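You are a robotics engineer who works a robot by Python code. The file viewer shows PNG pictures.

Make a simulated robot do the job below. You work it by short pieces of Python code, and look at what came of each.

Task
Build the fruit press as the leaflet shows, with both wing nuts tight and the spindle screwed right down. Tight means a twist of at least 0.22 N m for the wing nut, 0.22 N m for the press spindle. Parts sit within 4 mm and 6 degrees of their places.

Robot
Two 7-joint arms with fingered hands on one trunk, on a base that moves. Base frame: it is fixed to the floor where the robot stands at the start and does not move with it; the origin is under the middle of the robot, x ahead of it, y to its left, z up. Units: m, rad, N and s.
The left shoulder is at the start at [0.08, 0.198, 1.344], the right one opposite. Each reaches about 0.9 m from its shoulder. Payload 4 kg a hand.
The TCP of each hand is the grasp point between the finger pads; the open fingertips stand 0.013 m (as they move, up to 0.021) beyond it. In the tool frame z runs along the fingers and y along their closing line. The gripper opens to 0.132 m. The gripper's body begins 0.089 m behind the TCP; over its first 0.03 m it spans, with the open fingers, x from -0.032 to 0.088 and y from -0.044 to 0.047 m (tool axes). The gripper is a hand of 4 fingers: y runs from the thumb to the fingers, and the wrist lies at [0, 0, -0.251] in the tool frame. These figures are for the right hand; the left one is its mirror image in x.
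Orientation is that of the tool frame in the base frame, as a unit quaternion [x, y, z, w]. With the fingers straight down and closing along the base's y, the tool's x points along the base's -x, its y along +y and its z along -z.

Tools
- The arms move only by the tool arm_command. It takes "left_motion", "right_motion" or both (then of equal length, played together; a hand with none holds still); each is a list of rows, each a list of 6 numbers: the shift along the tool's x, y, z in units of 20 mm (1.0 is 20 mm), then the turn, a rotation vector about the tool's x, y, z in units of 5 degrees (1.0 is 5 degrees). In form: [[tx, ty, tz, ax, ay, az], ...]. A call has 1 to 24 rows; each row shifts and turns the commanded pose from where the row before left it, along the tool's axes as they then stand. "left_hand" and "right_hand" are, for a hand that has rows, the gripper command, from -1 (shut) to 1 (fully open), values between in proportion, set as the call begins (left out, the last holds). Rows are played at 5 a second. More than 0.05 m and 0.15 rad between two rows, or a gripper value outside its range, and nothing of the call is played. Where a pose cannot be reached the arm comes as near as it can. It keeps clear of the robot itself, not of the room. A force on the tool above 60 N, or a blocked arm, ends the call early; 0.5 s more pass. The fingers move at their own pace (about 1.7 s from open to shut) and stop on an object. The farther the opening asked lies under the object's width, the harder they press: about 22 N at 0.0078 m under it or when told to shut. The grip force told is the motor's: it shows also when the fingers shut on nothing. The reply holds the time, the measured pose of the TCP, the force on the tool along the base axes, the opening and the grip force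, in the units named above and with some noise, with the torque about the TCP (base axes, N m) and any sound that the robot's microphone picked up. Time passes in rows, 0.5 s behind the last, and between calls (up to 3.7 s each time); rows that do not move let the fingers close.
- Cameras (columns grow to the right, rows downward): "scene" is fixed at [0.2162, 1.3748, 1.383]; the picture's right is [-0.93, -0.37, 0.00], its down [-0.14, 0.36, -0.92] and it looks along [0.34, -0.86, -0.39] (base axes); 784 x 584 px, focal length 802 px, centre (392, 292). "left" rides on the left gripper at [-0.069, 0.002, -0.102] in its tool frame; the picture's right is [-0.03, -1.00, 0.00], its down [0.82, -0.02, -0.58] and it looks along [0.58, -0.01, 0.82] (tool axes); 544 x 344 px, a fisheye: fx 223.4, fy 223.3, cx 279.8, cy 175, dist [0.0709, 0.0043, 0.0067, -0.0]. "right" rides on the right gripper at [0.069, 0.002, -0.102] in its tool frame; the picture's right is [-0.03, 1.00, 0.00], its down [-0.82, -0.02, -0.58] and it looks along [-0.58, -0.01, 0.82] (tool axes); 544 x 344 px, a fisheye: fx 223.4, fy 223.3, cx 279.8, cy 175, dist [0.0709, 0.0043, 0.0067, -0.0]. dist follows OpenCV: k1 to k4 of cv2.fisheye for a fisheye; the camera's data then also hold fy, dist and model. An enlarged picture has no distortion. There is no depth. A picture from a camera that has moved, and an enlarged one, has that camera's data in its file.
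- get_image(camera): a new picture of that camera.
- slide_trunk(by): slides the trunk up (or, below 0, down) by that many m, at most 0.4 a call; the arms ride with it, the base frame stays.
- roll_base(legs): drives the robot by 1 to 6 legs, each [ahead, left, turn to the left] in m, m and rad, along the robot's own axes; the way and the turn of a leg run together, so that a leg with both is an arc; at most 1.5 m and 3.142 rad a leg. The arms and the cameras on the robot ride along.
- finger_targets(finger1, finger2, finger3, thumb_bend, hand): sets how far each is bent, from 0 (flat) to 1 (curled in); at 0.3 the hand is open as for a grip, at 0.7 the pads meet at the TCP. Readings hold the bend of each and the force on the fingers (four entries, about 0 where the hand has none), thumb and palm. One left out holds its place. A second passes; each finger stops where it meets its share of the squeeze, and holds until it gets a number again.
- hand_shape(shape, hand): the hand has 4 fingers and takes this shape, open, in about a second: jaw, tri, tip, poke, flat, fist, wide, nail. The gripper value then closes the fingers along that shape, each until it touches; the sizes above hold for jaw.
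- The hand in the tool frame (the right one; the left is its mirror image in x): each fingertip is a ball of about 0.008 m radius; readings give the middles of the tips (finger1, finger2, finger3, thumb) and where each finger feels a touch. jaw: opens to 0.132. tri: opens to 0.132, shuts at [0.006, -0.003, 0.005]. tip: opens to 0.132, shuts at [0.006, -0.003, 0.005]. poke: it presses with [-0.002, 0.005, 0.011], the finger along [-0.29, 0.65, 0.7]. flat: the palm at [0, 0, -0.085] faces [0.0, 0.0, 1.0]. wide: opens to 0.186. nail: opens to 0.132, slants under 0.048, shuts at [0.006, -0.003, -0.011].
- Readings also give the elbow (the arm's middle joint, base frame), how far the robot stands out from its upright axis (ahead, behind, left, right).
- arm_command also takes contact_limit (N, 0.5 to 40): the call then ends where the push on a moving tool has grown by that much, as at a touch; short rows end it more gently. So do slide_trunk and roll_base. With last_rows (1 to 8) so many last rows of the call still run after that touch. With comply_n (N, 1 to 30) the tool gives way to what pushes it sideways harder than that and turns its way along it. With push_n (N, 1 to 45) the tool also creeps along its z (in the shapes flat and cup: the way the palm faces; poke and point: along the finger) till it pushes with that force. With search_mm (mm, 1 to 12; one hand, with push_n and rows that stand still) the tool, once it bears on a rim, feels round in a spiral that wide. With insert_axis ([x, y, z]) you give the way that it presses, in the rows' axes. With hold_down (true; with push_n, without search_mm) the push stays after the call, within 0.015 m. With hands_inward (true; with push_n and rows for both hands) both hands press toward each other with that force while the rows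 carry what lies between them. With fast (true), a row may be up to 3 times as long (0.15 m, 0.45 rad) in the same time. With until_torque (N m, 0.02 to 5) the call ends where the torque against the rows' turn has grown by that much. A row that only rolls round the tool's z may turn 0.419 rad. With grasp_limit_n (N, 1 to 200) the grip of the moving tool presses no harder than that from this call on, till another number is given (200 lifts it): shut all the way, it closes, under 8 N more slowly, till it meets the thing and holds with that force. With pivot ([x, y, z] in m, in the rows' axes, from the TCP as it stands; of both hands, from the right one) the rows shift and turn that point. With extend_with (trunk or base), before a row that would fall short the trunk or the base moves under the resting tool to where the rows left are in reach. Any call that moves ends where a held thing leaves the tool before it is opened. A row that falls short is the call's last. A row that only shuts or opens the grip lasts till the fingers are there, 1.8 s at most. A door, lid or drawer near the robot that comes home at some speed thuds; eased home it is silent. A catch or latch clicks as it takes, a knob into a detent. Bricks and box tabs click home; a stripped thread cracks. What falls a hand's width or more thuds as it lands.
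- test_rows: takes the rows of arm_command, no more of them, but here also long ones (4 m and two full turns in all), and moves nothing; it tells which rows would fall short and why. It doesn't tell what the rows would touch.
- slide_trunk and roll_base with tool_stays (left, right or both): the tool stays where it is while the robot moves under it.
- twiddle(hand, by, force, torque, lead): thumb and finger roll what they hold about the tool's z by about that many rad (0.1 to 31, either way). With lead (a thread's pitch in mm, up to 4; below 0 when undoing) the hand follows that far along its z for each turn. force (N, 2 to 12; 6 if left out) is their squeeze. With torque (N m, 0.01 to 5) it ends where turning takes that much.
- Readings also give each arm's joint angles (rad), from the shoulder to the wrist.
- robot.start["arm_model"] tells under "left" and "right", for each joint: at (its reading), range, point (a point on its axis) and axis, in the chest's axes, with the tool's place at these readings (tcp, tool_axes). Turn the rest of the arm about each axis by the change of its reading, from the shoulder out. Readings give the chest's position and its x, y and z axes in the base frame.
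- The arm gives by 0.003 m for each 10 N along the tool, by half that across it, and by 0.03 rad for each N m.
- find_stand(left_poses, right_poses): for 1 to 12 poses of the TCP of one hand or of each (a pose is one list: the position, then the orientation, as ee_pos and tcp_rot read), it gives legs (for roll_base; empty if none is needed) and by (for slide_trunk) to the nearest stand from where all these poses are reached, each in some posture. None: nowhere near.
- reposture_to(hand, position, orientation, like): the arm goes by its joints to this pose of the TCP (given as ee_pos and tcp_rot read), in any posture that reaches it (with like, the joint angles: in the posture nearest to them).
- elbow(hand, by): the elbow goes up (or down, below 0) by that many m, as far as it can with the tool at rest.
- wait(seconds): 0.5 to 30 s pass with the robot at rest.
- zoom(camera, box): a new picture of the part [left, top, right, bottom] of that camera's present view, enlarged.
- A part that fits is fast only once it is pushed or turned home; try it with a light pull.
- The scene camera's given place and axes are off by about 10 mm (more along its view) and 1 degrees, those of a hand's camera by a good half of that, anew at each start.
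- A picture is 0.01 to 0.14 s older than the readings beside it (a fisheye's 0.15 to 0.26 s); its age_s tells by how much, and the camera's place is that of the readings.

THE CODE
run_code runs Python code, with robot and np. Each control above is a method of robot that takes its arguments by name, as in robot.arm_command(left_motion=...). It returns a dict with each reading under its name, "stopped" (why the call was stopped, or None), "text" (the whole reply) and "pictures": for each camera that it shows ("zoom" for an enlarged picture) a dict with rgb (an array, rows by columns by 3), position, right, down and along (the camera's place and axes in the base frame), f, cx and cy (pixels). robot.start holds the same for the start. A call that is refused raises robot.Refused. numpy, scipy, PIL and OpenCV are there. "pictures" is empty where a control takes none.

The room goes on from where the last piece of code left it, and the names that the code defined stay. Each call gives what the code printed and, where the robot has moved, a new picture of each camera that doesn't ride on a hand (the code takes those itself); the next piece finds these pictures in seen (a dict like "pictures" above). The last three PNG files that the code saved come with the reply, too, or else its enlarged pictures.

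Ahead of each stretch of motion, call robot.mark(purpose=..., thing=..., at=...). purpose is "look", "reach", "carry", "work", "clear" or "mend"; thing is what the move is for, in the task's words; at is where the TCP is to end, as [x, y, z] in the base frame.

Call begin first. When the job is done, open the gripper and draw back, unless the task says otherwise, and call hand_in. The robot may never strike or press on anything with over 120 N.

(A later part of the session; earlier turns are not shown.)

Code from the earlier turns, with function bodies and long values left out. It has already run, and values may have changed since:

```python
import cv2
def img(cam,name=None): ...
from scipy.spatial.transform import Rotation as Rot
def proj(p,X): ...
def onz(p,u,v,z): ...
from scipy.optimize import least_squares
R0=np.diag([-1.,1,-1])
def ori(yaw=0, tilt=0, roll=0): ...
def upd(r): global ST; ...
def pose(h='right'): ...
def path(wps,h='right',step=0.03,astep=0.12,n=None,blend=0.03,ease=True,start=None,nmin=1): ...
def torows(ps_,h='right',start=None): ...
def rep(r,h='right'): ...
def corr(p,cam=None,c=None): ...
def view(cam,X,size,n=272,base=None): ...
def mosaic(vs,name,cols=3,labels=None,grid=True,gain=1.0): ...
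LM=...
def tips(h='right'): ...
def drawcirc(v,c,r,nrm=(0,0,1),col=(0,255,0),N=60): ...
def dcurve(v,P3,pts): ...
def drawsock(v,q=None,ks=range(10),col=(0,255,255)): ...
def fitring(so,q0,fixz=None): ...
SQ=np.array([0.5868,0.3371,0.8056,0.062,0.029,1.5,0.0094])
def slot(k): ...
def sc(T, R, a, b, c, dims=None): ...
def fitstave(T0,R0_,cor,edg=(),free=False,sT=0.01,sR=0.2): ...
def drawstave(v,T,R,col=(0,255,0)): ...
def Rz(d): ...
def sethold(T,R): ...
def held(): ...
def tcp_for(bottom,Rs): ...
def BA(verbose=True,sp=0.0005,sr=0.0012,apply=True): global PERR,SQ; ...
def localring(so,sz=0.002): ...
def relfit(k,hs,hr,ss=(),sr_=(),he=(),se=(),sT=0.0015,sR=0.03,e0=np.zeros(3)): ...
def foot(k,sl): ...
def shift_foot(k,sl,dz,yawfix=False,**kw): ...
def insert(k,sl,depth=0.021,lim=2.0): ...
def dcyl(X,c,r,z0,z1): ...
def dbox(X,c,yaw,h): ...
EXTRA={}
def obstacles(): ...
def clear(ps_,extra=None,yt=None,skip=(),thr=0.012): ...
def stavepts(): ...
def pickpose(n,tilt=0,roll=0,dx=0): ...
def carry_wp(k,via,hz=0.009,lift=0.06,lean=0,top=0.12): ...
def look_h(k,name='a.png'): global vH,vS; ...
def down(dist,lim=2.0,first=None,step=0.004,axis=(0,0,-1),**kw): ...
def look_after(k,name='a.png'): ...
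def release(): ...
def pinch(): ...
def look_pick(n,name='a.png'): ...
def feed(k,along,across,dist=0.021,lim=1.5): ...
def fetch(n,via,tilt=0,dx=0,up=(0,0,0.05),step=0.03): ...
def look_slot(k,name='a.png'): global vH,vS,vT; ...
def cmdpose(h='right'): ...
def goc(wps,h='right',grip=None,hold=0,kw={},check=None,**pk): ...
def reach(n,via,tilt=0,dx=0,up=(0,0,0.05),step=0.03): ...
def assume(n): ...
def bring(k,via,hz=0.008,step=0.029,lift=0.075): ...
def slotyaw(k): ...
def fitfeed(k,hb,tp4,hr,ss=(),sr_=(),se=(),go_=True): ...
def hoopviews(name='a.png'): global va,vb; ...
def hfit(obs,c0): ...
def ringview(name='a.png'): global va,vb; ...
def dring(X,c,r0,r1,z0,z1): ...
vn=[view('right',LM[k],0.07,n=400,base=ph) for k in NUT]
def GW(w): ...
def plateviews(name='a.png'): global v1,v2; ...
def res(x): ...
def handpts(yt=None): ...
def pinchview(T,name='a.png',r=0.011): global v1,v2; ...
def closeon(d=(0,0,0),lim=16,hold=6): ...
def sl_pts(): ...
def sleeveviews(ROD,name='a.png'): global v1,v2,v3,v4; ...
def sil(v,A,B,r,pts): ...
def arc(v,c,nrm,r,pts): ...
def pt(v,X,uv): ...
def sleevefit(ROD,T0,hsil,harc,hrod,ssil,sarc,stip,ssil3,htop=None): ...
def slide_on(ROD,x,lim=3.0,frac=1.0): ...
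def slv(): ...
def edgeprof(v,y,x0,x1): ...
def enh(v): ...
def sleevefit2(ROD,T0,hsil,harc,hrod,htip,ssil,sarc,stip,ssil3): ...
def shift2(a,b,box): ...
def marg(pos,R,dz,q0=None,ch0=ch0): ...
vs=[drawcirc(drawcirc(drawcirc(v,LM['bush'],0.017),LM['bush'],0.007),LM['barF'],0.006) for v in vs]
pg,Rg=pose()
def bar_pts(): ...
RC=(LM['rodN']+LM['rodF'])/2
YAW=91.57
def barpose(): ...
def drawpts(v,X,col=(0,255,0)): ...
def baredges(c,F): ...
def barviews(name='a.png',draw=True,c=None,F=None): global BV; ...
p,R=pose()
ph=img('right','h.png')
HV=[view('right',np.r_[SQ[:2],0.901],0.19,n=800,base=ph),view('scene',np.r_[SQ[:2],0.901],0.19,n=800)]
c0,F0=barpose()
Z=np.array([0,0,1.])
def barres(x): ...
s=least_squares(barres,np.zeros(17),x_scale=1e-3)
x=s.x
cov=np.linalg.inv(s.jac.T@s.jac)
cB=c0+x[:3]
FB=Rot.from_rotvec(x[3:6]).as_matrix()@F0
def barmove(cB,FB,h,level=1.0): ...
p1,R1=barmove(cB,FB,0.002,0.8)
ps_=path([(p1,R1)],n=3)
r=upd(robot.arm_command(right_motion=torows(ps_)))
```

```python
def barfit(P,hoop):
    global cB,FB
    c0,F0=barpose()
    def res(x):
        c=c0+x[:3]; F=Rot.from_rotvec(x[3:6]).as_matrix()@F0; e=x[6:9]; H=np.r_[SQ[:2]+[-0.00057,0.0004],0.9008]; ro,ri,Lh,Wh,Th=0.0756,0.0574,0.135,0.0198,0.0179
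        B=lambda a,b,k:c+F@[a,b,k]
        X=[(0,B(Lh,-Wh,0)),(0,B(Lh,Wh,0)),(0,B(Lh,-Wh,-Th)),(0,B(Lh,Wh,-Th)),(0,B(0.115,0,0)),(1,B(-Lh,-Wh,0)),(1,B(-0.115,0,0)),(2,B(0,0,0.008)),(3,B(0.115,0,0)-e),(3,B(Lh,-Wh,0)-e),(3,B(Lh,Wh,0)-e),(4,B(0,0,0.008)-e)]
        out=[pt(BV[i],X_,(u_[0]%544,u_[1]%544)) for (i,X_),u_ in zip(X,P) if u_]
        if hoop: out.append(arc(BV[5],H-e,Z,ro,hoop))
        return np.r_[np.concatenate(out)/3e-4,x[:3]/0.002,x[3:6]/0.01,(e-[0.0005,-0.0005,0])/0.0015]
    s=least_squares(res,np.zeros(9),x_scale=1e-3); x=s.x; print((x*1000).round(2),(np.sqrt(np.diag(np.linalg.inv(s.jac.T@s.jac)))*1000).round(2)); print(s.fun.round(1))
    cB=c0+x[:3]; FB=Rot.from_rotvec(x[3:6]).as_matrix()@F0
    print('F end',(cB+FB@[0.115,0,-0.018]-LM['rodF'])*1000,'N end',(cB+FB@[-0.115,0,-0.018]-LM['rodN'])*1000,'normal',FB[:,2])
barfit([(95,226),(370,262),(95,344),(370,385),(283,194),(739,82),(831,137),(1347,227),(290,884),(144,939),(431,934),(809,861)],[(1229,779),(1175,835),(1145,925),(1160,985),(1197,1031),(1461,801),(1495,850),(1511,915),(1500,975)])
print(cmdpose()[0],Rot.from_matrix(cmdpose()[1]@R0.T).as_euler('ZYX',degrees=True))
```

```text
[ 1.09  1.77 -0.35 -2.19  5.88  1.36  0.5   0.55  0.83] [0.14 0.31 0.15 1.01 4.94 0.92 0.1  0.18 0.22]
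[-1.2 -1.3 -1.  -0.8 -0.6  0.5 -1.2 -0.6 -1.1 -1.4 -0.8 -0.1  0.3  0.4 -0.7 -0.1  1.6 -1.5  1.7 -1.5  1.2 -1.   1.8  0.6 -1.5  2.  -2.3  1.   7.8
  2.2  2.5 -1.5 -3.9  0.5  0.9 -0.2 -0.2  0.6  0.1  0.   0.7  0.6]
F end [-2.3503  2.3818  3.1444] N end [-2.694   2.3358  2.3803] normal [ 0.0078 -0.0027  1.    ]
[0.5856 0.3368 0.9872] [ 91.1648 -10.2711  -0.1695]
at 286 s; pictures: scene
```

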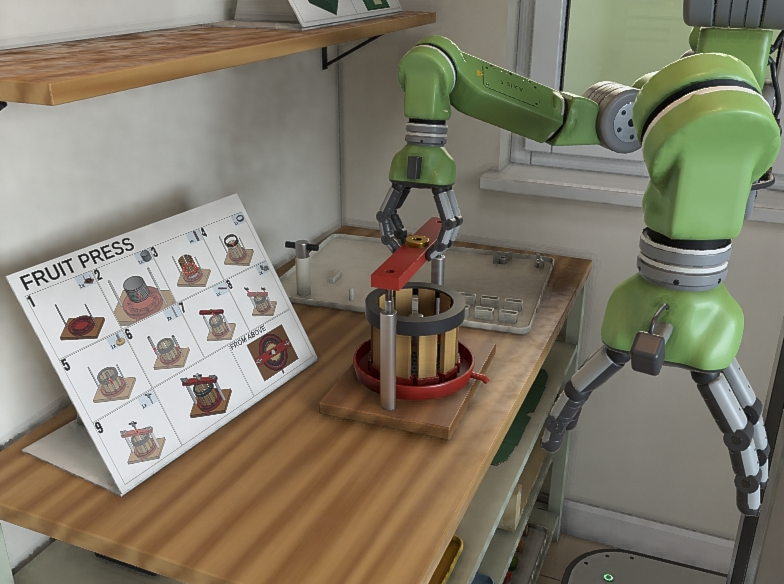

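```python
HVold=HV[0]
BV[5]=view('right',np.r_[SQ[:2],0.901],0.19,n=800)
def snap(v,C,r,angs,w=10):
    """edge points of a circle near its prediction"""
    v=corr(v); g=cv2.GaussianBlur(v['rgb'].astype(np.float32),(0,0),1.0); out=[]
    from scipy.ndimage import map_coordinates
    for a in np.radians(angs):
        d=np.array([np.cos(a),np.sin(a),0]); uv=proj(v,np.array([C+d*r,C+d*(r+0.001)])); n=uv[1]-uv[0]; n/=np.linalg.norm(n)
        t=np.arange(-w,w+0.1,0.25); P=uv[0]+t[:,None]*n
        pr=np.stack([map_coordinates(g[...,k],[P[:,1],P[:,0]],order=1) for k in range(3)],1); dd=np.linalg.norm(np.gradient(pr,axis=0),axis=1)
        out.append(tuple(P[dd.argmax()]))
    return out
H=np.r_[SQ[:2]+[-0.00057,0.0004],0.9008]; ims=[]
for v in (HVold,BV[5]):
    po=snap(v,H,0.0756,list(range(-45,21,5))+list(range(160,226,5)),12); pi_=snap(v,H,0.0574,list(range(-25,21,5))+list(range(160,201,5)),12)
    f=lambda e:np.r_[arc(v,H-e,Z,0.0756,po),arc(v,H-e,Z,0.0574,pi_)]/3e-4
    s=least_squares(f,np.zeros(3),x_scale=1e-3,loss='cauchy'); print('e',(s.x*1000).round(2),s.fun.round(1))
    a=v['rgb'].copy()
    for u_,w_ in po+pi_: cv2.circle(a,(int(round(u_)),int(round(w_))),2,(0,255,0),-1)
    ims.append(dict(v,rgb=a))
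    # bar in that camera
mosaic(ims,'a.png',cols=2,gain=1.2,grid=False)
```

```text
e [ 0.7  -0.87  0.08] [ -0.1   0.  -12.7  -0.   -0.2  -0.2  -0.3  -0.    0.1   0.2  -0.   -0.1  -0.6  -0.5   0.4   0.1  -0.2   0.1   0.7   0.3   0.3   0.5   0.4   0.1
  -8.9   0.2   0.    0.4  -2.2  -1.4   4.   -0.5   0.4   1.7   1.2   2.1   2.4   2.7  -1.9  -2.   -1.7  -1.8  -2.2  -1.4   1.9  -2.1  -2.2]
e [ 0.11  0.35 -0.89] [-0.1  0.1 -0.9 -0.1  0.1 -0.1 -0.1 -0.3  0.1  0.1  0.1  0.1 -0.1 -0.3  0.2  0.  -0.1  0.1 -0.   0.8  0.4  0.   0.2  0.   0.2  0.2  0.2  0.3 -1.3
 -0.9 -0.1  0.5  9.9  2.1  2.3  2.7  2.9  3.1 -1.9 -1.7 -1.9 -2.1 -1.5 -1.5  1.4  8.5 -2.1]
at 286 s; pictures: a.png
```

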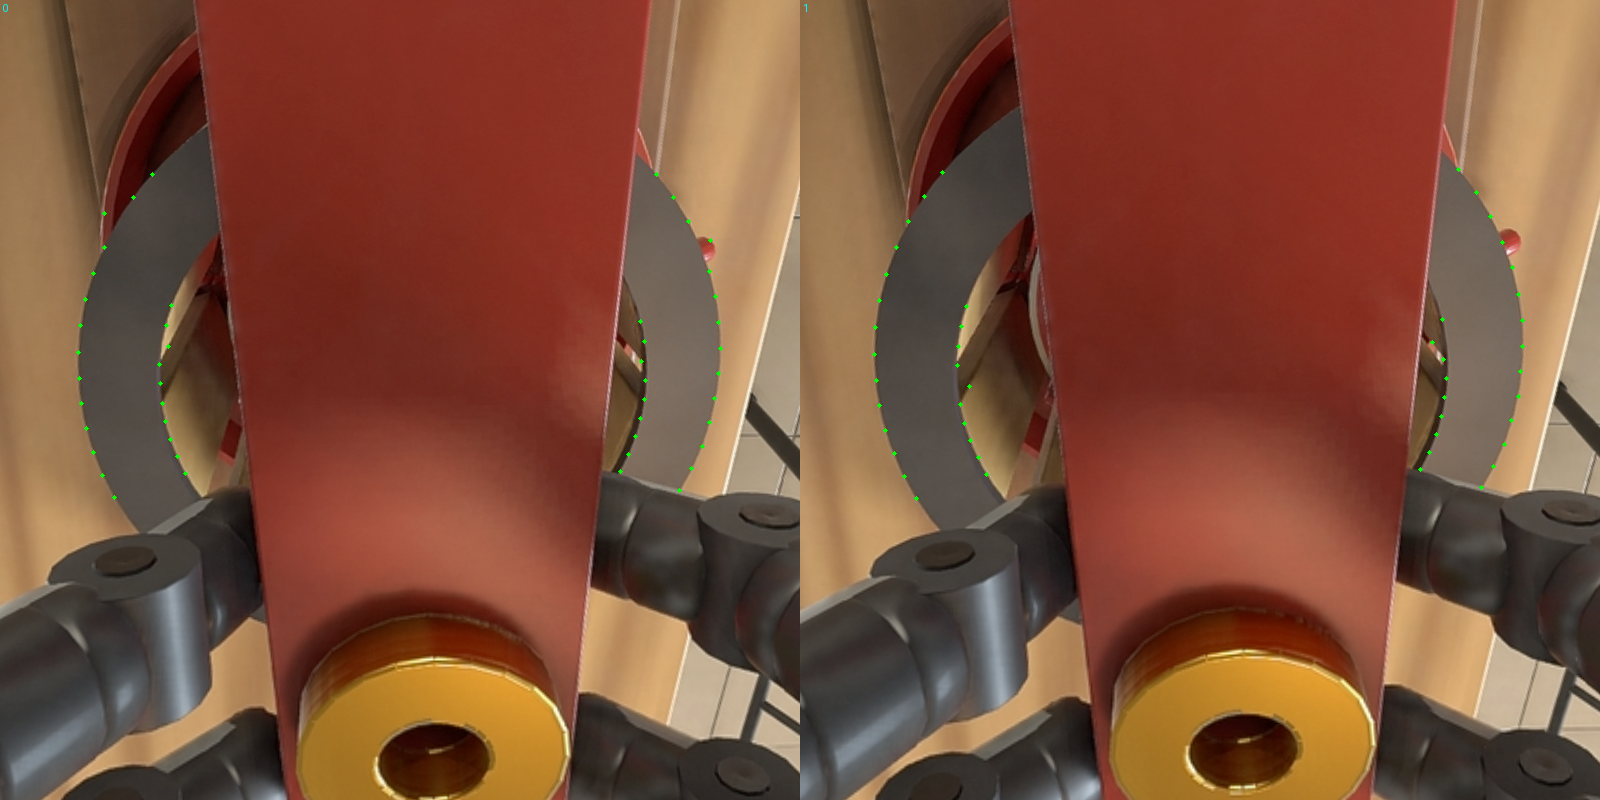

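```python
good=[po[i] for i in range(len(po)) if abs(s.fun[i])<0.7]
PTS=[(95,226),(370,262),(95,344),(370,385),(283,194),(739,82),(831,137),(1347,227),(290,884),(144,939),(431,934),(809,861)]
barfit(PTS,good)
barfit(PTS,None)
barfit(PTS[:8]+[None]*4,None)
```

```text
[ 1.39  0.27 -1.   -3.34  1.61  2.12  0.09  0.33 -0.84] [0.13 0.27 0.14 1.   4.93 0.92 0.06 0.13 0.15]
[ 0.2 -0.8  0.2  0.2  0.6  0.9 -0.2  0.2  0.1 -0.7 -0.5 -0.3  0.6  0.5  0.1  0.3 -0.1 -0.3 -0.5  0.1 -0.1  0.  -0.1  0.6 -0.1  0.1 -0.1  0.1 -0.1
 -0.1 -0.3  0.1  0.1  0.1  0.1 -0.1 -0.3  0.1 -0.1 -0.2  0.  -0.2  0.3 -0.1  0.1 -0.1  0.1  0.1  0.   0.2  0.7  0.1 -0.5 -0.3  0.2  0.2 -0.3  0.6
 -0.6]
F end [-2.0639  0.8604  2.3423] N end [-2.2287  0.8184  1.8659] normal [ 0.0035 -0.0015  1.    ]
[ 1.43  0.23 -1.01 -3.33  2.14  1.98  0.22  0.26 -0.8 ] [0.41 1.09 0.43 1.15 5.   0.98 0.45 1.09 0.72]
[ 0.  -0.9  0.   0.1  0.5  0.9 -0.3  0.1 -0.1 -0.8 -0.5 -0.3  0.5  0.5  0.   0.3  0.1 -0.4 -0.3 -0.1  0.1 -0.1  0.2  0.5  0.7  0.1 -0.5 -0.3  0.2
  0.2 -0.2  0.5 -0.5]
F end [-2.0128  0.8241  2.3392] N end [-2.2118  0.7812  1.8583] normal [ 0.004  -0.0016  1.    ]
[ 1.28  0.63 -0.85 -3.4   2.33  1.99  0.5  -0.5   0.  ] [0.62 1.67 0.66 1.28 5.61 1.12 1.5  1.5  1.5 ]
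[-0.  -0.8  0.   0.1  0.4  1.  -0.3  0.2 -0.1 -0.8 -0.5 -0.4  0.6  0.4  0.   0.2  0.6  0.3 -0.4 -0.3  0.2  0.2  0.   0.   0. ]
F end [-2.1661  1.2207  2.4912] N end [-2.3622  1.1779  2.0257] normal [ 0.0042 -0.0015  1.    ]
at 286 s; pictures: none, as the robot has not moved
```

```python
barfit(PTS,good); p,R=pose(); BT=R.T@(cB-p); BR=R.T@FB; cB0=cB.copy(); BV0=list(BV)
ps_=[(p+np.array([0.0019,-0.0008,-0.0005])*f,R) for f in (0.5,1)]
r=upd(robot.arm_command(right_motion=torows(ps_))); rep(r); print(pose()[0]-p)
barviews()
print('F corner',shift2(BV0[0],BV[0],(70,170,400,300)),'N corner',shift2(BV0[1],BV[1],(130,60,260,160)))
```

```text
[ 1.39  0.27 -1.   -3.34  1.61  2.12  0.09  0.33 -0.84] [0.13 0.27 0.14 1.   4.93 0.92 0.06 0.13 0.15]
[ 0.2 -0.8  0.2  0.2  0.6  0.9 -0.2  0.2  0.1 -0.7 -0.5 -0.3  0.6  0.5  0.1  0.3 -0.1 -0.3 -0.5  0.1 -0.1  0.  -0.1  0.6 -0.1  0.1 -0.1  0.1 -0.1
 -0.1 -0.3  0.1  0.1  0.1  0.1 -0.1 -0.3  0.1 -0.1 -0.2  0.  -0.2  0.3 -0.1  0.1 -0.1  0.1  0.1  0.   0.2  0.7  0.1 -0.5 -0.3  0.2  0.2 -0.3  0.6
 -0.6]
F end [-2.0639  0.8604  2.3423] N end [-2.2287  0.8184  1.8659] normal [ 0.0035 -0.0015  1.    ]
t=286.4 stop=None pos=[0.5864 0.3362 0.9873] ypr=[ 91.13 -10.39   0.06] F=[0.6, -0.6, -5.9] T=[0.02, 0.02, 0.05] w=0.0349 ff=22.2 q=[-0.64  0.09  1.    0.85  2.44  2.32 -0.19] chest=[0.1226, 0.2012, 1.3704]
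   >> right joints allow a turn about the tool's z of: [3.316, -2.967]
[ 0.0023 -0.0006  0.0003]
c [0.5872 0.3376 0.9919] ends-rods [ 0.2989  0.2325 20.6422] [ 0.1341  0.1905 20.1658]
F corner (-13, -8, 1.0) N corner (-13, -7, 0.99)
at 286 s; pictures: scene, a.png
```

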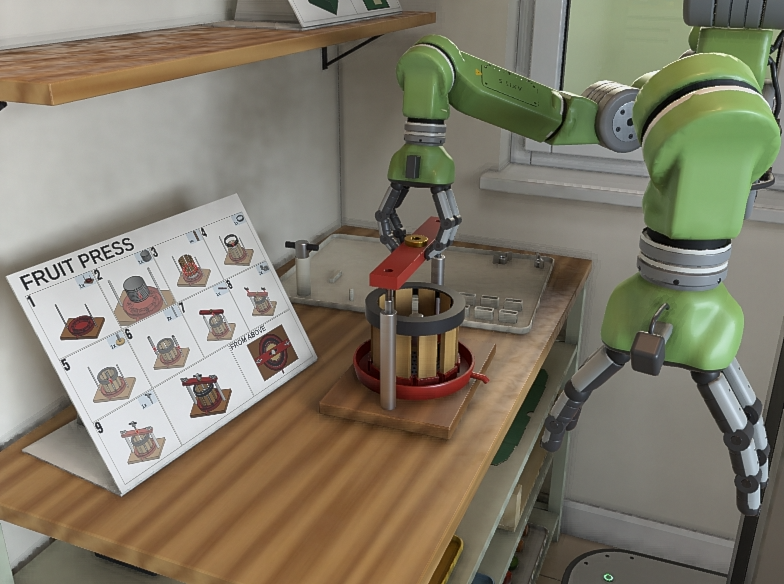

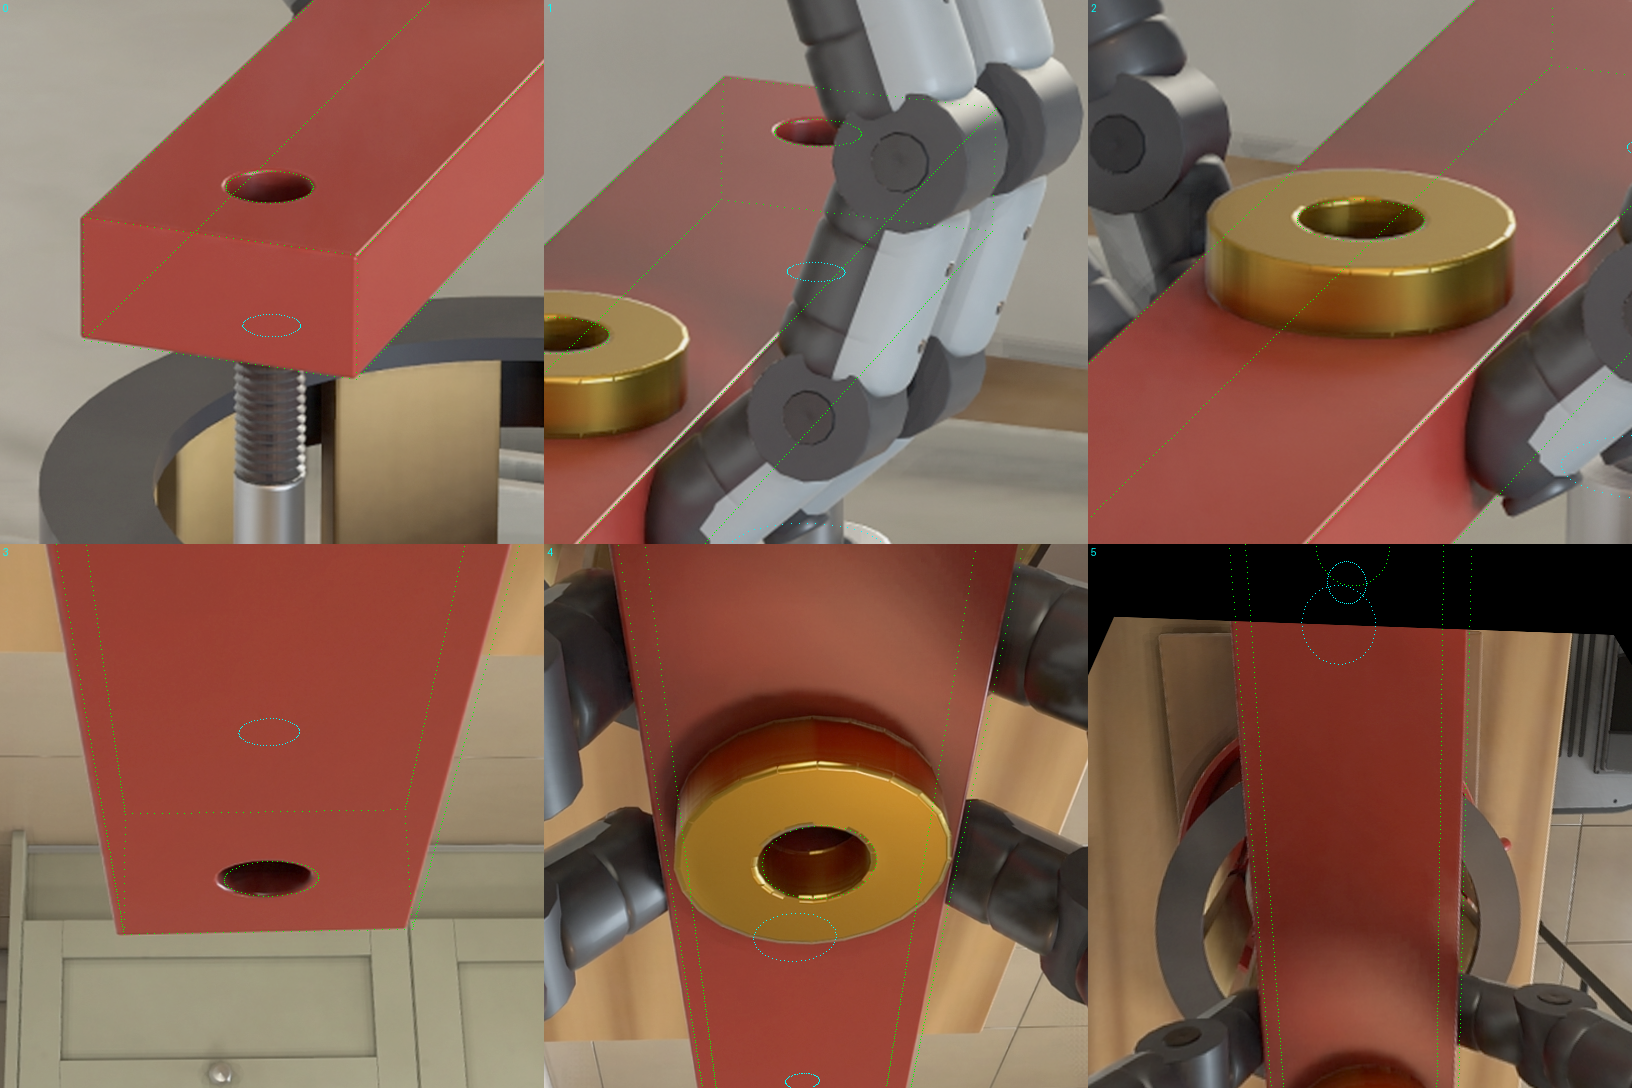

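```python
p,R=pose()
r=upd(robot.slide_trunk(by=-0.046,contact_limit=8)); rep(r); print(pose()[0]-p,r['right_finger forces'])
barviews()
```

```text
t=289.9 stop=None pos=[0.5862 0.3364 0.9445] ypr=[ 91.14 -10.31  -0.02] F=[-0.6, -0.5, 0.0] T=[-0.01, 0.01, 0.01] w=0.0351 ff=21.9 q=[-0.64  0.1   1.    0.85  2.44  2.31 -0.18] chest=[0.1221, 0.2014, 1.3268]
[-0.0002  0.0002 -0.0428] [21.4, 20.5, 19.2, 0.1, 21.6, 0.0]
c [0.587  0.3378 0.9491] ends-rods [  0.1068   0.4394 -22.3233] [ -0.0867   0.3964 -22.4703]
at 290 s; pictures: scene, a.png
```

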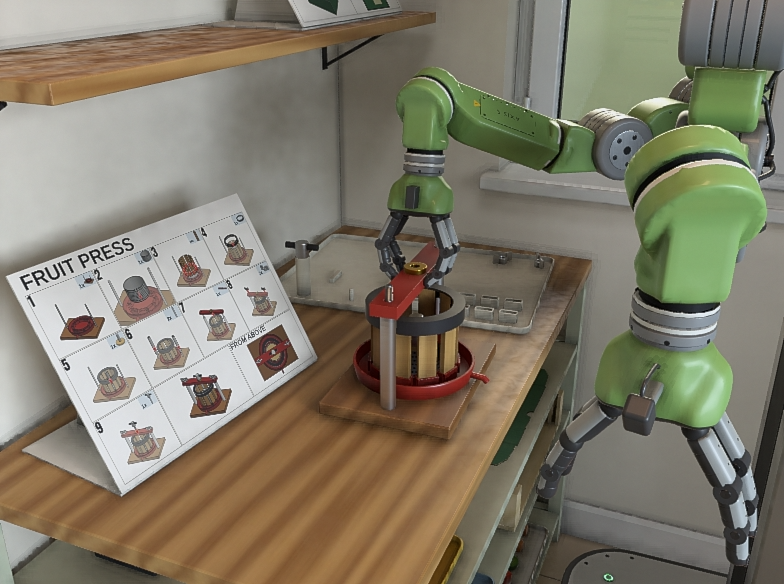

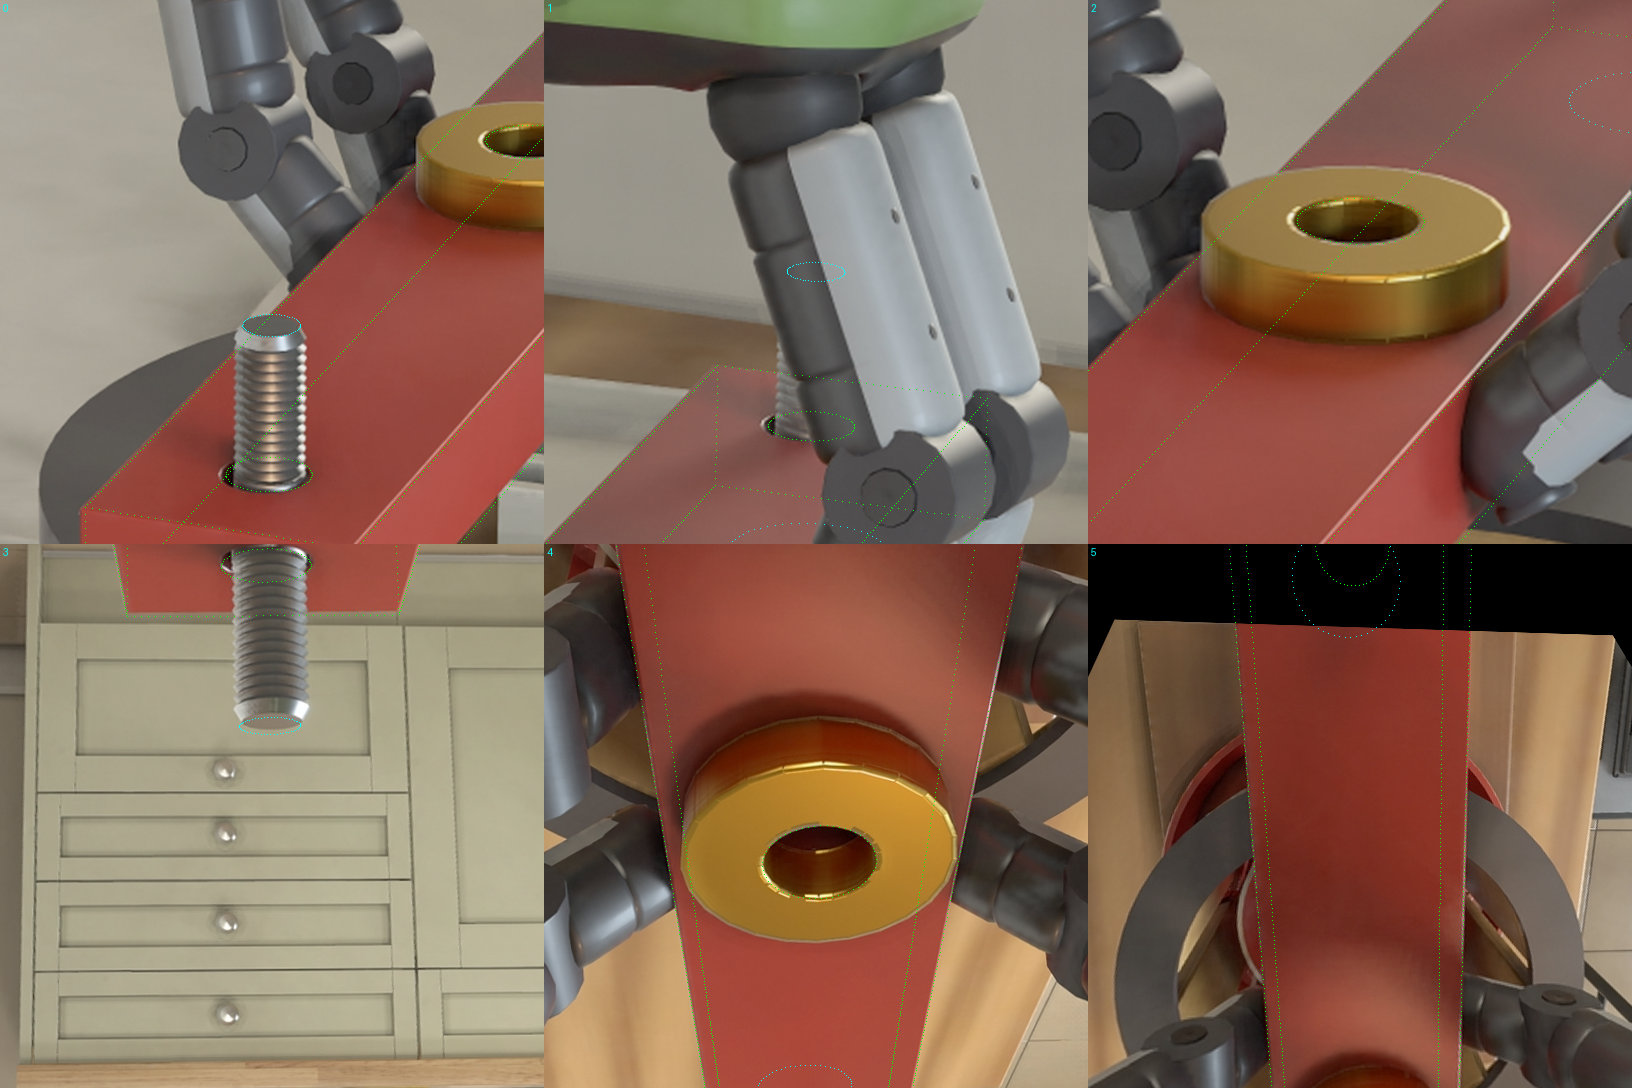

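```python
BARC=np.r_[RC[:2],0.9487]
EXTRA['bar']=lambda X:dbox(X,BARC-[0,0,0.009],91.57,np.array([0.135,0.02,0.009]))
EXTRA['bush']=lambda X:dcyl(X,BARC,0.017,0.94,0.957)
print(type(vn),len(vn),[ (v['cam'],v['rgb'].shape,v['position'].round(3)) for v in vn])
ps=img('scene')
vs=[view('scene',LM[k],0.08,n=544,base=ps) for k in ('nut1','nut2')]
def rs(v,n=544):
    if v['rgb'].shape[0]==n: return v
    k=n/v['rgb'].shape[0]; return dict(v,rgb=cv2.resize(v['rgb'],(n,n),interpolation=cv2.INTER_CUBIC),f=v['f']*k,cx=(n-1)/2,cy=(n-1)/2)
NV=vs+[rs(v) for v in vn]
mosaic(NV,'a.png',cols=2 if len(NV)<=4 else 3,gain=1.2)
```

```text
<class 'list'> 2 [('right', (400, 400, 3), array([ 0.503, -0.102,  0.99 ])), ('right', (400, 400, 3), array([ 0.503, -0.102,  0.99 ]))]
at 290 s; pictures: a.png
```

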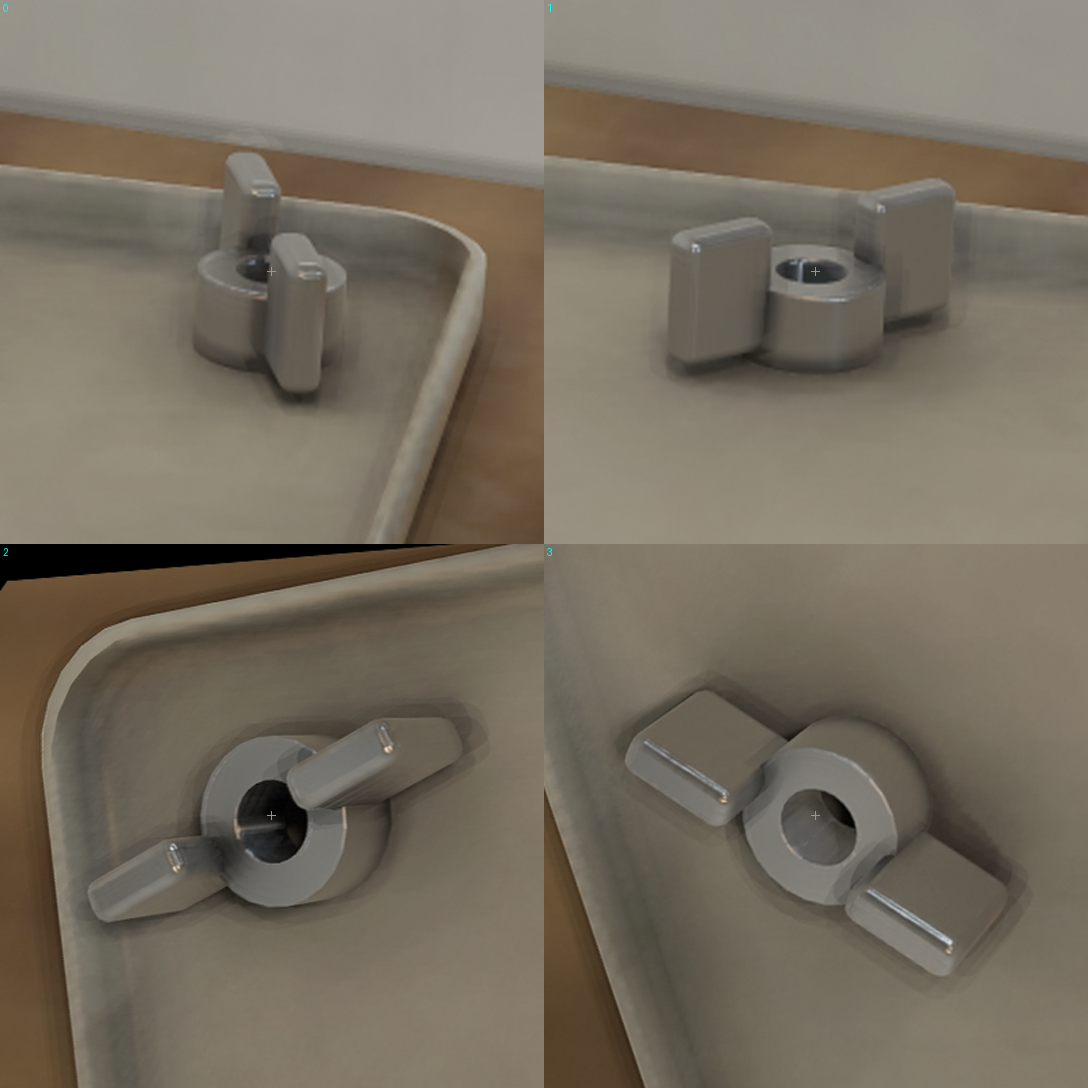

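```python
def tri2(obs):
    s=least_squares(lambda X:np.concatenate([pt(v,X,uv) for v,uv in obs])/3e-4,np.array([0.55,-0.2,0.78]),x_scale=1e-3); return s.x,s.fun.round(1)
W={}
W['1a']=tri2([(NV[0],(252,172)),(NV[2],(138,336))]); W['1b']=tri2([(NV[0],(299,252)),(NV[2],(340,218))])
W['2a']=tri2([(NV[1],(361,194)),(NV[3],(134,239))]); W['2b']=tri2([(NV[1],(177,232)),(NV[3],(354,391))])
for k,v in W.items(): print(k,v)
NY={}
for k in '12':
    d=W[k+'b'][0]-W[k+'a'][0]; NY[k]=np.degrees(np.arctan2(d[1],d[0])); print(k,(W[k+'a'][0]+W[k+'b'][0])/2,np.linalg.norm(d)/2,NY[k])
def nutedges(c,yaw,r0=0.009,r1=0.025,th=0.003,z0=-0.009,z1=0.0085):
    """c = hub top centre"""
    a=np.radians(yaw); F=np.array([[np.cos(a),-np.sin(a),0],[np.sin(a),np.cos(a),0],[0,0,1]]); E=[]
    for s_ in(-1,1):
        cs=np.array([[s_*r,j*th,z] for r in(r0,r1) for j in(-1,1) for z in(z0,z1)])
        for i in range(8):
            for j in range(i):
                if (cs[i]!=cs[j]).sum()==1: E+=[cs[i]+(cs[j]-cs[i])*t for t in np.linspace(0,1,int(np.linalg.norm(cs[i]-cs[j])/0.0005))]
    for r,z in((0.011,0),(0.011,-0.012),(0.005,0)): E+=[[r*np.cos(t),r*np.sin(t),z] for t in np.linspace(0,6.28,80)]
    return c+np.array(E)@F.T
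mosaic([drawpts(v,nutedges(LM['nut'+k],NY[k])) for v,k in zip(NV,'1212')],'a.png',cols=2,gain=1.2,grid=False)
for uv in ((20,168),(380,210),(484,260),(385,530)): print(onz(corr(NV[0]),*uv,0.775))
for uv in ((75,530),(48,200),(130,85),(500,10)): print(onz(corr(NV[2]),*uv,0.775))
```

```text
1a (array([ 0.5159, -0.2495,  0.7843]), array([-1. ,  0. , -0.3, -0.9]))
1b (array([ 0.5023, -0.2186,  0.7845]), array([-0.7,  0. , -0.2, -0.7]))
2a (array([ 0.578 , -0.238 ,  0.7841]), array([-1.6, -0.6, -0.3, -1.7]))
2b (array([ 0.5992, -0.2116,  0.7843]), array([-1.8, -1. , -0.2, -2. ]))
1 [ 0.5091 -0.234   0.7844] 0.01686596381701233 113.77397718956193
2 [ 0.5886 -0.2248  0.7842] 0.016964683291293046 51.150541917247736
[ 0.5534 -0.2628  0.775 ]
[ 0.4989 -0.2662  0.775 ]
[ 0.4801 -0.2512  0.775 ]
[ 0.4728 -0.1398  0.775 ]
[ 0.5434 -0.2686  0.775 ]
[ 0.4977 -0.2701  0.775 ]
[ 0.4831 -0.2551  0.775 ]
[ 0.4788 -0.2005  0.775 ]
at 290 s; pictures: a.png
```

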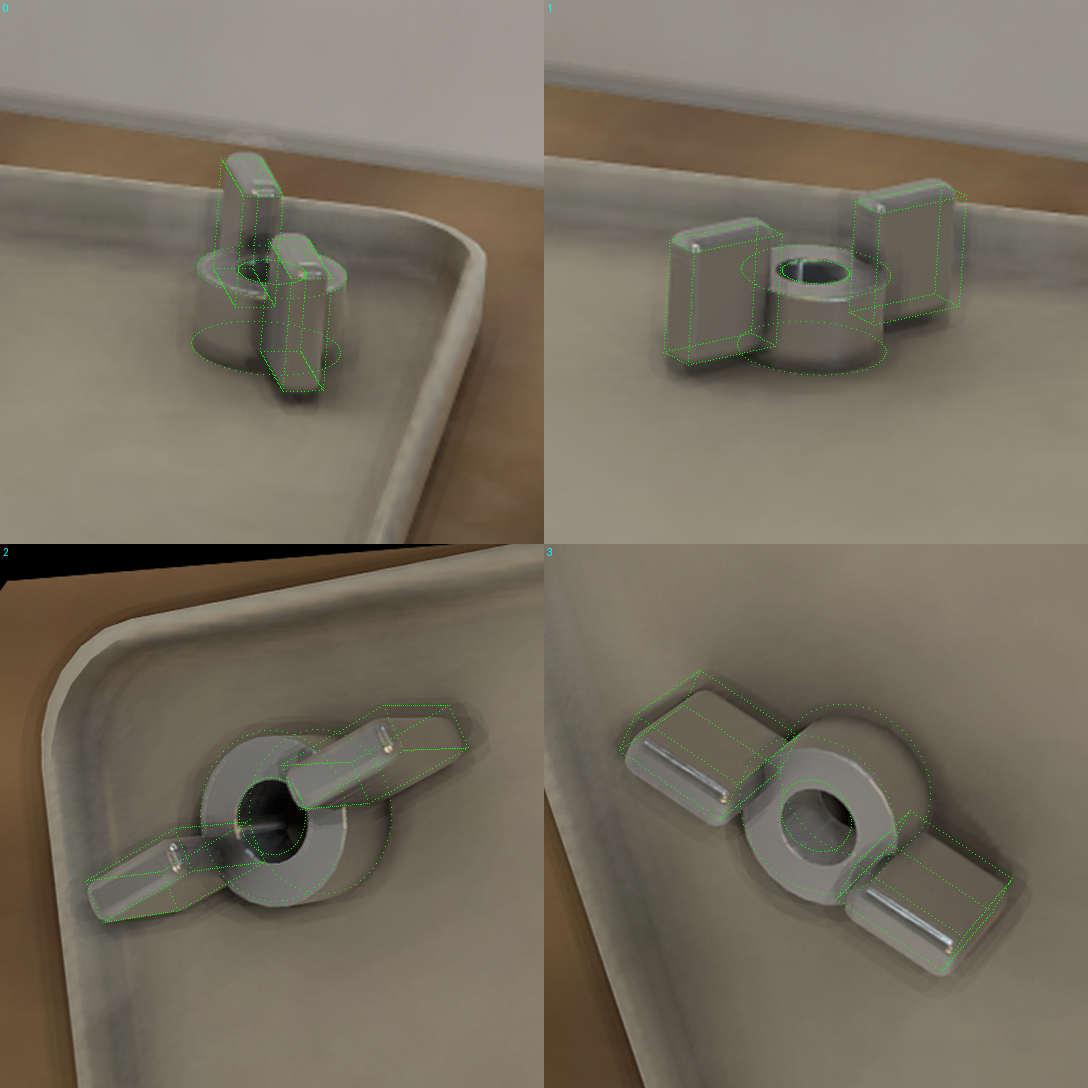

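```python
robot.mark(purpose='clear',thing='crossbar',at=[0.586,0.336,1.01])
r=upd(robot.arm_command(right_motion=[[0]*6],right_hand=GW(0.054))); rep(r); print(r['right_finger forces'])
r=upd(robot.slide_trunk(by=0.07)); rep(r)
N2=np.array([0.5880,-0.2248,0.7753]); Rn2=ori(NY['2'],0); PN2=N2+[0,0,0.0025+0.005]
robot.mark(purpose='reach',thing='first wing nut',at=[float(v) for v in PN2])
r=goc([(np.array([0.587,0.19,1.025]),ori(82,7)),(PN2+[0,0.02,0.10],Rn2),(PN2+[0,0,0.032],Rn2)],grip=GW(0.020),step=0.04,check=dict(min=8))
ph=img('right','h.png'); ps=img('scene')
vs=[view('right',N2,0.08,n=544,base=ph),view('scene',N2+[0,0,0.012],0.08,n=544,base=ps)]
mosaic([drawpts(v,nutedges(N2,NY['2'],z1=0.009)) for v in vs],'a.png',cols=2,gain=1.2,grid=False); print(tips())
```

```text
t=291.9 stop=None pos=[0.5882 0.335  0.9438] ypr=[ 91.14 -10.31  -0.02] F=[0.9, 0.8, 0.3] T=[-0.01, -0.02, 0.02] w=0.0536 ff=0.1 q=[-0.63  0.1   1.    0.85  2.44  2.31 -0.18] chest=[0.1223, 0.2014, 1.3268]
   >> right joints allow a turn about the tool's z of: [3.316, -2.967]
[0.0, 0.1, 0.1, 0.0, 0.0, 0.1]
t=293.3 stop=None pos=[0.5877 0.3358 1.0145] ypr=[ 91.14 -10.31  -0.02] F=[0.0, 1.1, -0.7] T=[-0.01, 0.01, -0.01] w=0.0536 ff=0.0 q=[-0.64  0.1   1.    0.84  2.44  2.31 -0.18] chest=[0.123, 0.2014, 1.3967]
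18 rows; close to: {}
t=297.4 stop=None pos=[ 0.5863 -0.2237  0.8149] ypr=[51.08  0.    0.26] F=[0.5, 0.4, 0.2] T=[-0.01, 0.01, 0.04] w=0.0215 ff=0.1 q=[ 0.54  0.04  0.68  0.77  2.58  1.8  -0.42] chest=[0.1223, 0.2002, 1.3969]
   >> right joints allow a turn about the tool's z of: [3.491, -2.618]
   target [ 0.588  -0.2248  0.8148]
[[ 0.5607 -0.2261  0.8097]
 [ 0.5836 -0.1984  0.81  ]
 [ 0.6113 -0.2204  0.8102]
 [ 0.5886 -0.2492  0.8089]]
at 297 s; pictures: scene, h.png, a.png
```

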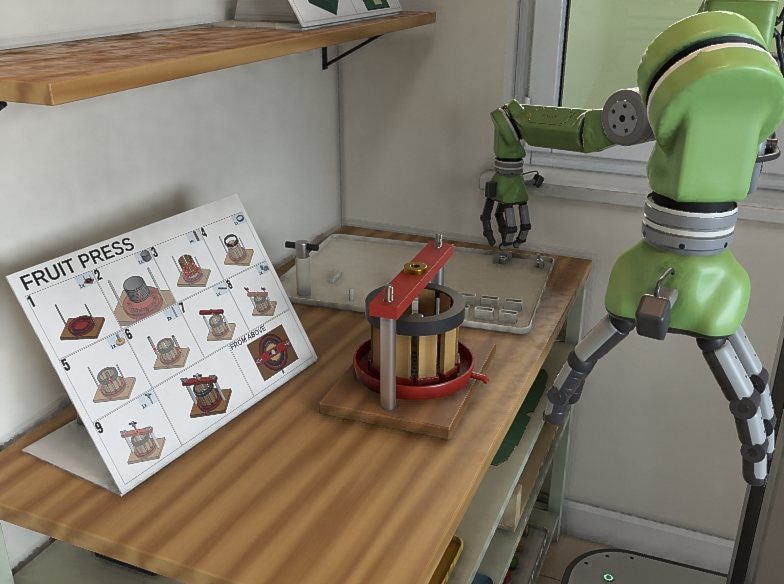

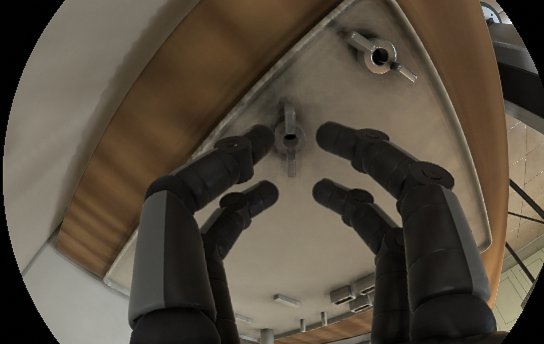

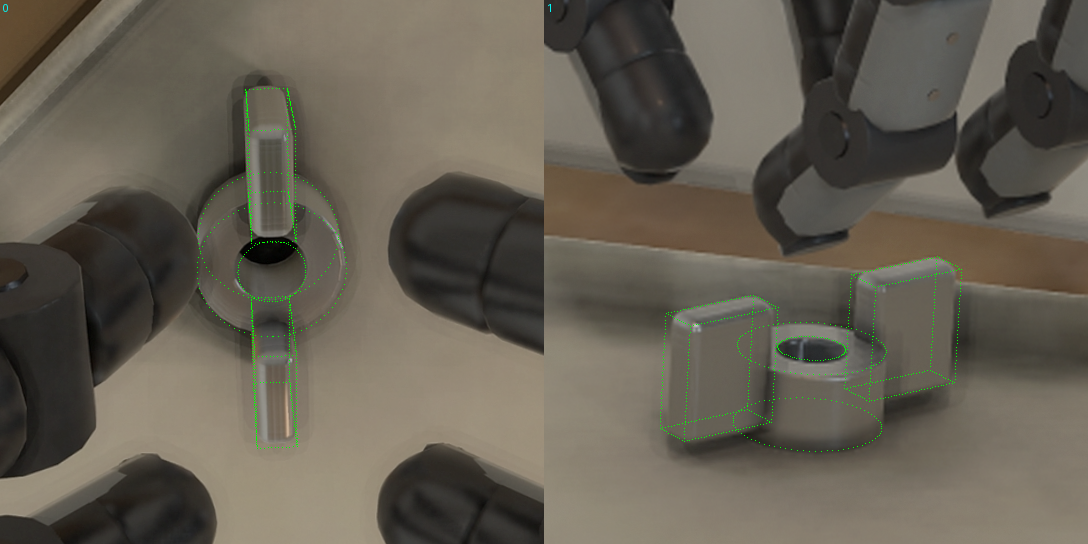

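```python
def campose(v):
    """TCP as the hand camera's own data give it"""
    R=pose()[1]; return np.array(corr(v)['raw']['position'])-R@np.array([0.069,0.002,-0.102])
def nutfit(v,pts,c0,yaw0,zs=0.0005,v2=None,pts2=None):
    """pts: near wing top centre, far wing top centre, bore centre at hub top (None if hidden)"""
    def res(x):
        a=x[3]; u=np.array([np.cos(a),np.sin(a),0]); c=x[:3]; X=[c-u*0.017+[0,0,0.009],c+u*0.017+[0,0,0.009],c]
        o=[pt(v,X_,uv) for X_,uv in zip(X,pts) if uv]
        return np.r_[np.concatenate(o)/2e-4,(c[2]-c0[2])/zs]
    s=least_squares(res,np.r_[c0,np.radians(yaw0)],x_scale=[1e-3]*3+[0.01]); print('nut',s.x[:3],np.degrees(s.x[3]),s.fun.round(1)); return s.x[:3],np.degrees(s.x[3])
c,yw=nutfit(vs[0],[(270,183),(275,398),(270,266)],N2,NY['2'])
p,R=pose(); pcam=campose(vs[0]); print(p,pcam,cmdpose()[0]); print('tool offsets',R.T@(c-p),R.T@(c-pcam))
```

```text
nut [ 0.5877 -0.2255  0.7752] 51.52567581301047 [ 0.  -0.7  0.1  0.1 -0.1  0.7 -0.2]
[ 0.5863 -0.2237  0.8149] [ 0.5871 -0.2251  0.8155] [ 0.5882 -0.2247  0.8152]
tool offsets [ 0.0005 -0.0024  0.0397] [-0.     -0.0009  0.0403]
at 297 s; pictures: scene
```

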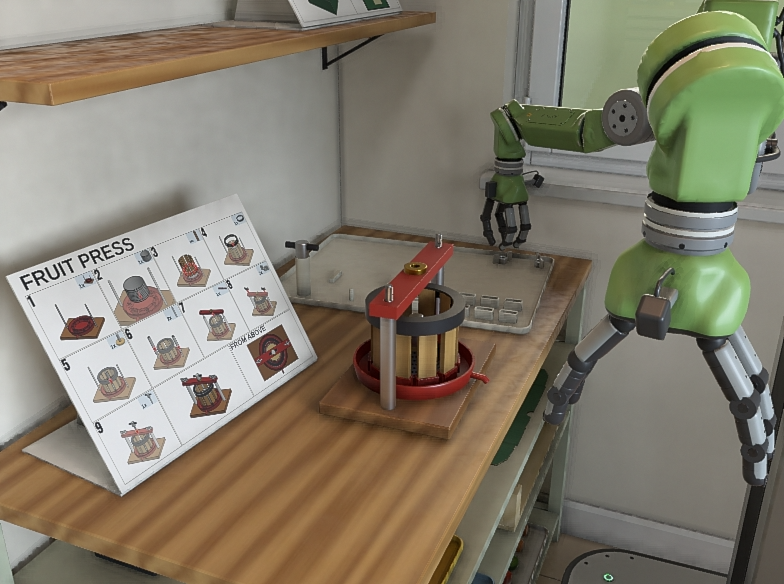

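```python
p,R=pose(); tgt=p+R@[0.0002,-0.0009,0.0325]
r=upd(robot.arm_command(right_motion=torows(path([(tgt,R)],n=4)))); rep(r)
r=closeon(lim=16,hold=2)
ph=img('right'); ps=img('scene')
vs=[view('right',c,0.08,n=544,base=ph),view('scene',c+[0,0,0.004],0.08,n=544,base=ps)]
mosaic([drawpts(v,nutedges(c,yw,z1=0.009)) for v in vs],'a.png',cols=2,gain=1.5,grid=False); print(tips(),campose(vs[0]))
```

```text
t=298.7 stop=None pos=[ 0.5877 -0.2235  0.7833] ypr=[50.82  1.32 -0.64] F=[0.8, 5.2, 1.4] T=[-0.74, 0.23, -0.2] w=0.0213 ff=0.1 q=[ 0.53  0.11  0.56  0.72  2.62  1.66 -0.33] chest=[0.1218, 0.2019, 1.3977]
   >> right joints allow a turn about the tool's z of: [3.316, -2.618]
t=300.4 stop=None pos=[ 0.5876 -0.2236  0.7832] ypr=[50.82  1.42 -0.59] F=[1.2, 6.2, 1.8] T=[-0.87, 0.26, -0.16] w=0.0035 ff=16.3 q=[ 0.52  0.11  0.56  0.72  2.62  1.66 -0.33] chest=[0.122, 0.2017, 1.3977]
   >> right joints allow a turn about the tool's z of: [3.316, -2.618]
[[0.0175, 0.0068, 0.004], [-0.0173, 0.0077, 0.0038], [-0.0179, -0.0072, 0.0039], [0.0187, -0.009, 0.0054]] [14.5, 13.5, 13.4, 0.0, 14.5, 0.0] [[0.0179, 0.0024, 0.0053], [-0.018, 0.0027, 0.004], [-0.0183, -0.0039, 0.0041], [0.0191, -0.0037, 0.0051]]
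[[ 0.5712 -0.233   0.7796]
 [ 0.5925 -0.2054  0.7789]
 [ 0.6045 -0.2144  0.7789]
 [ 0.5827 -0.2439  0.7784]] [ 0.5888 -0.2252  0.7827]
at 300 s; pictures: scene, a.png
```

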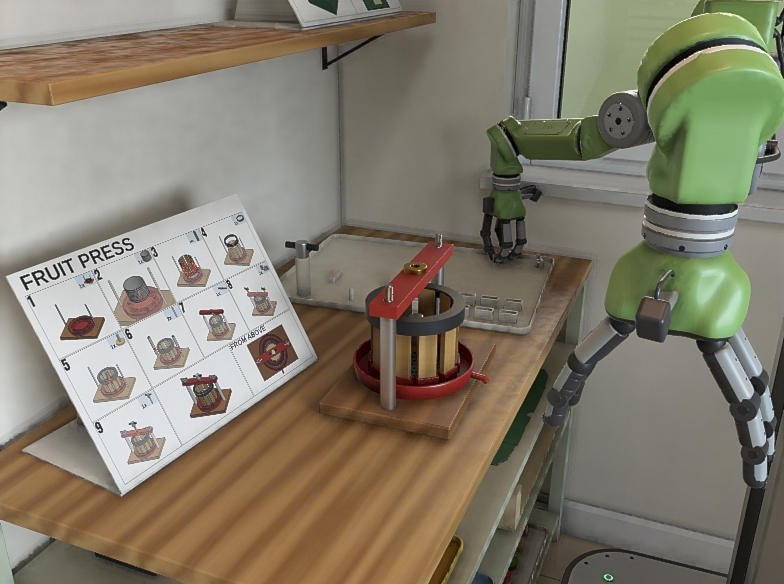

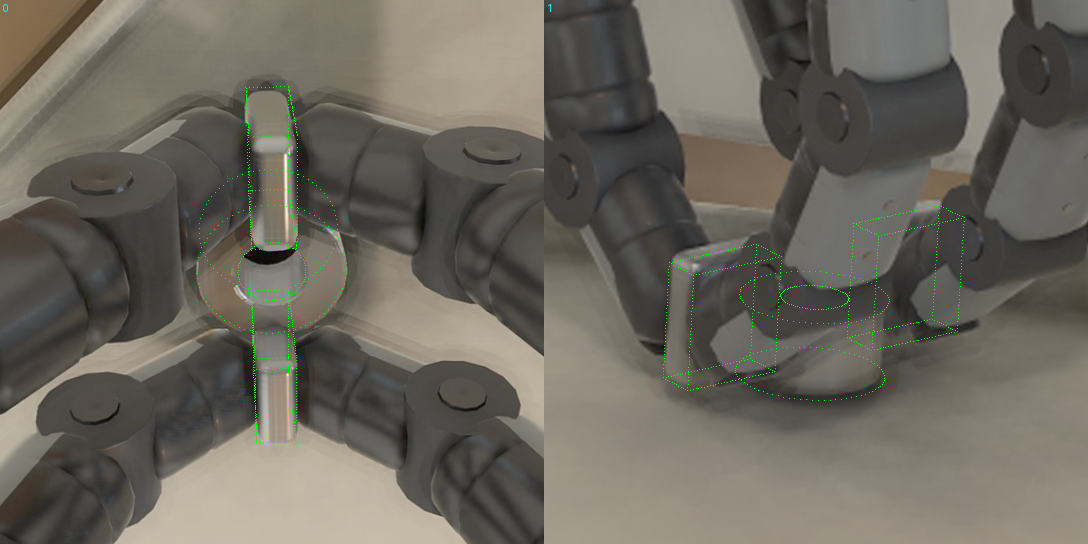

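```python
SV=view('scene',np.array([0.55,-0.28,0.90]),0.30,n=900,base=ps)
mosaic([SV],'a.png',cols=1,gain=1.3,grid=False)
```

```text
at 300 s; pictures: a.png
```

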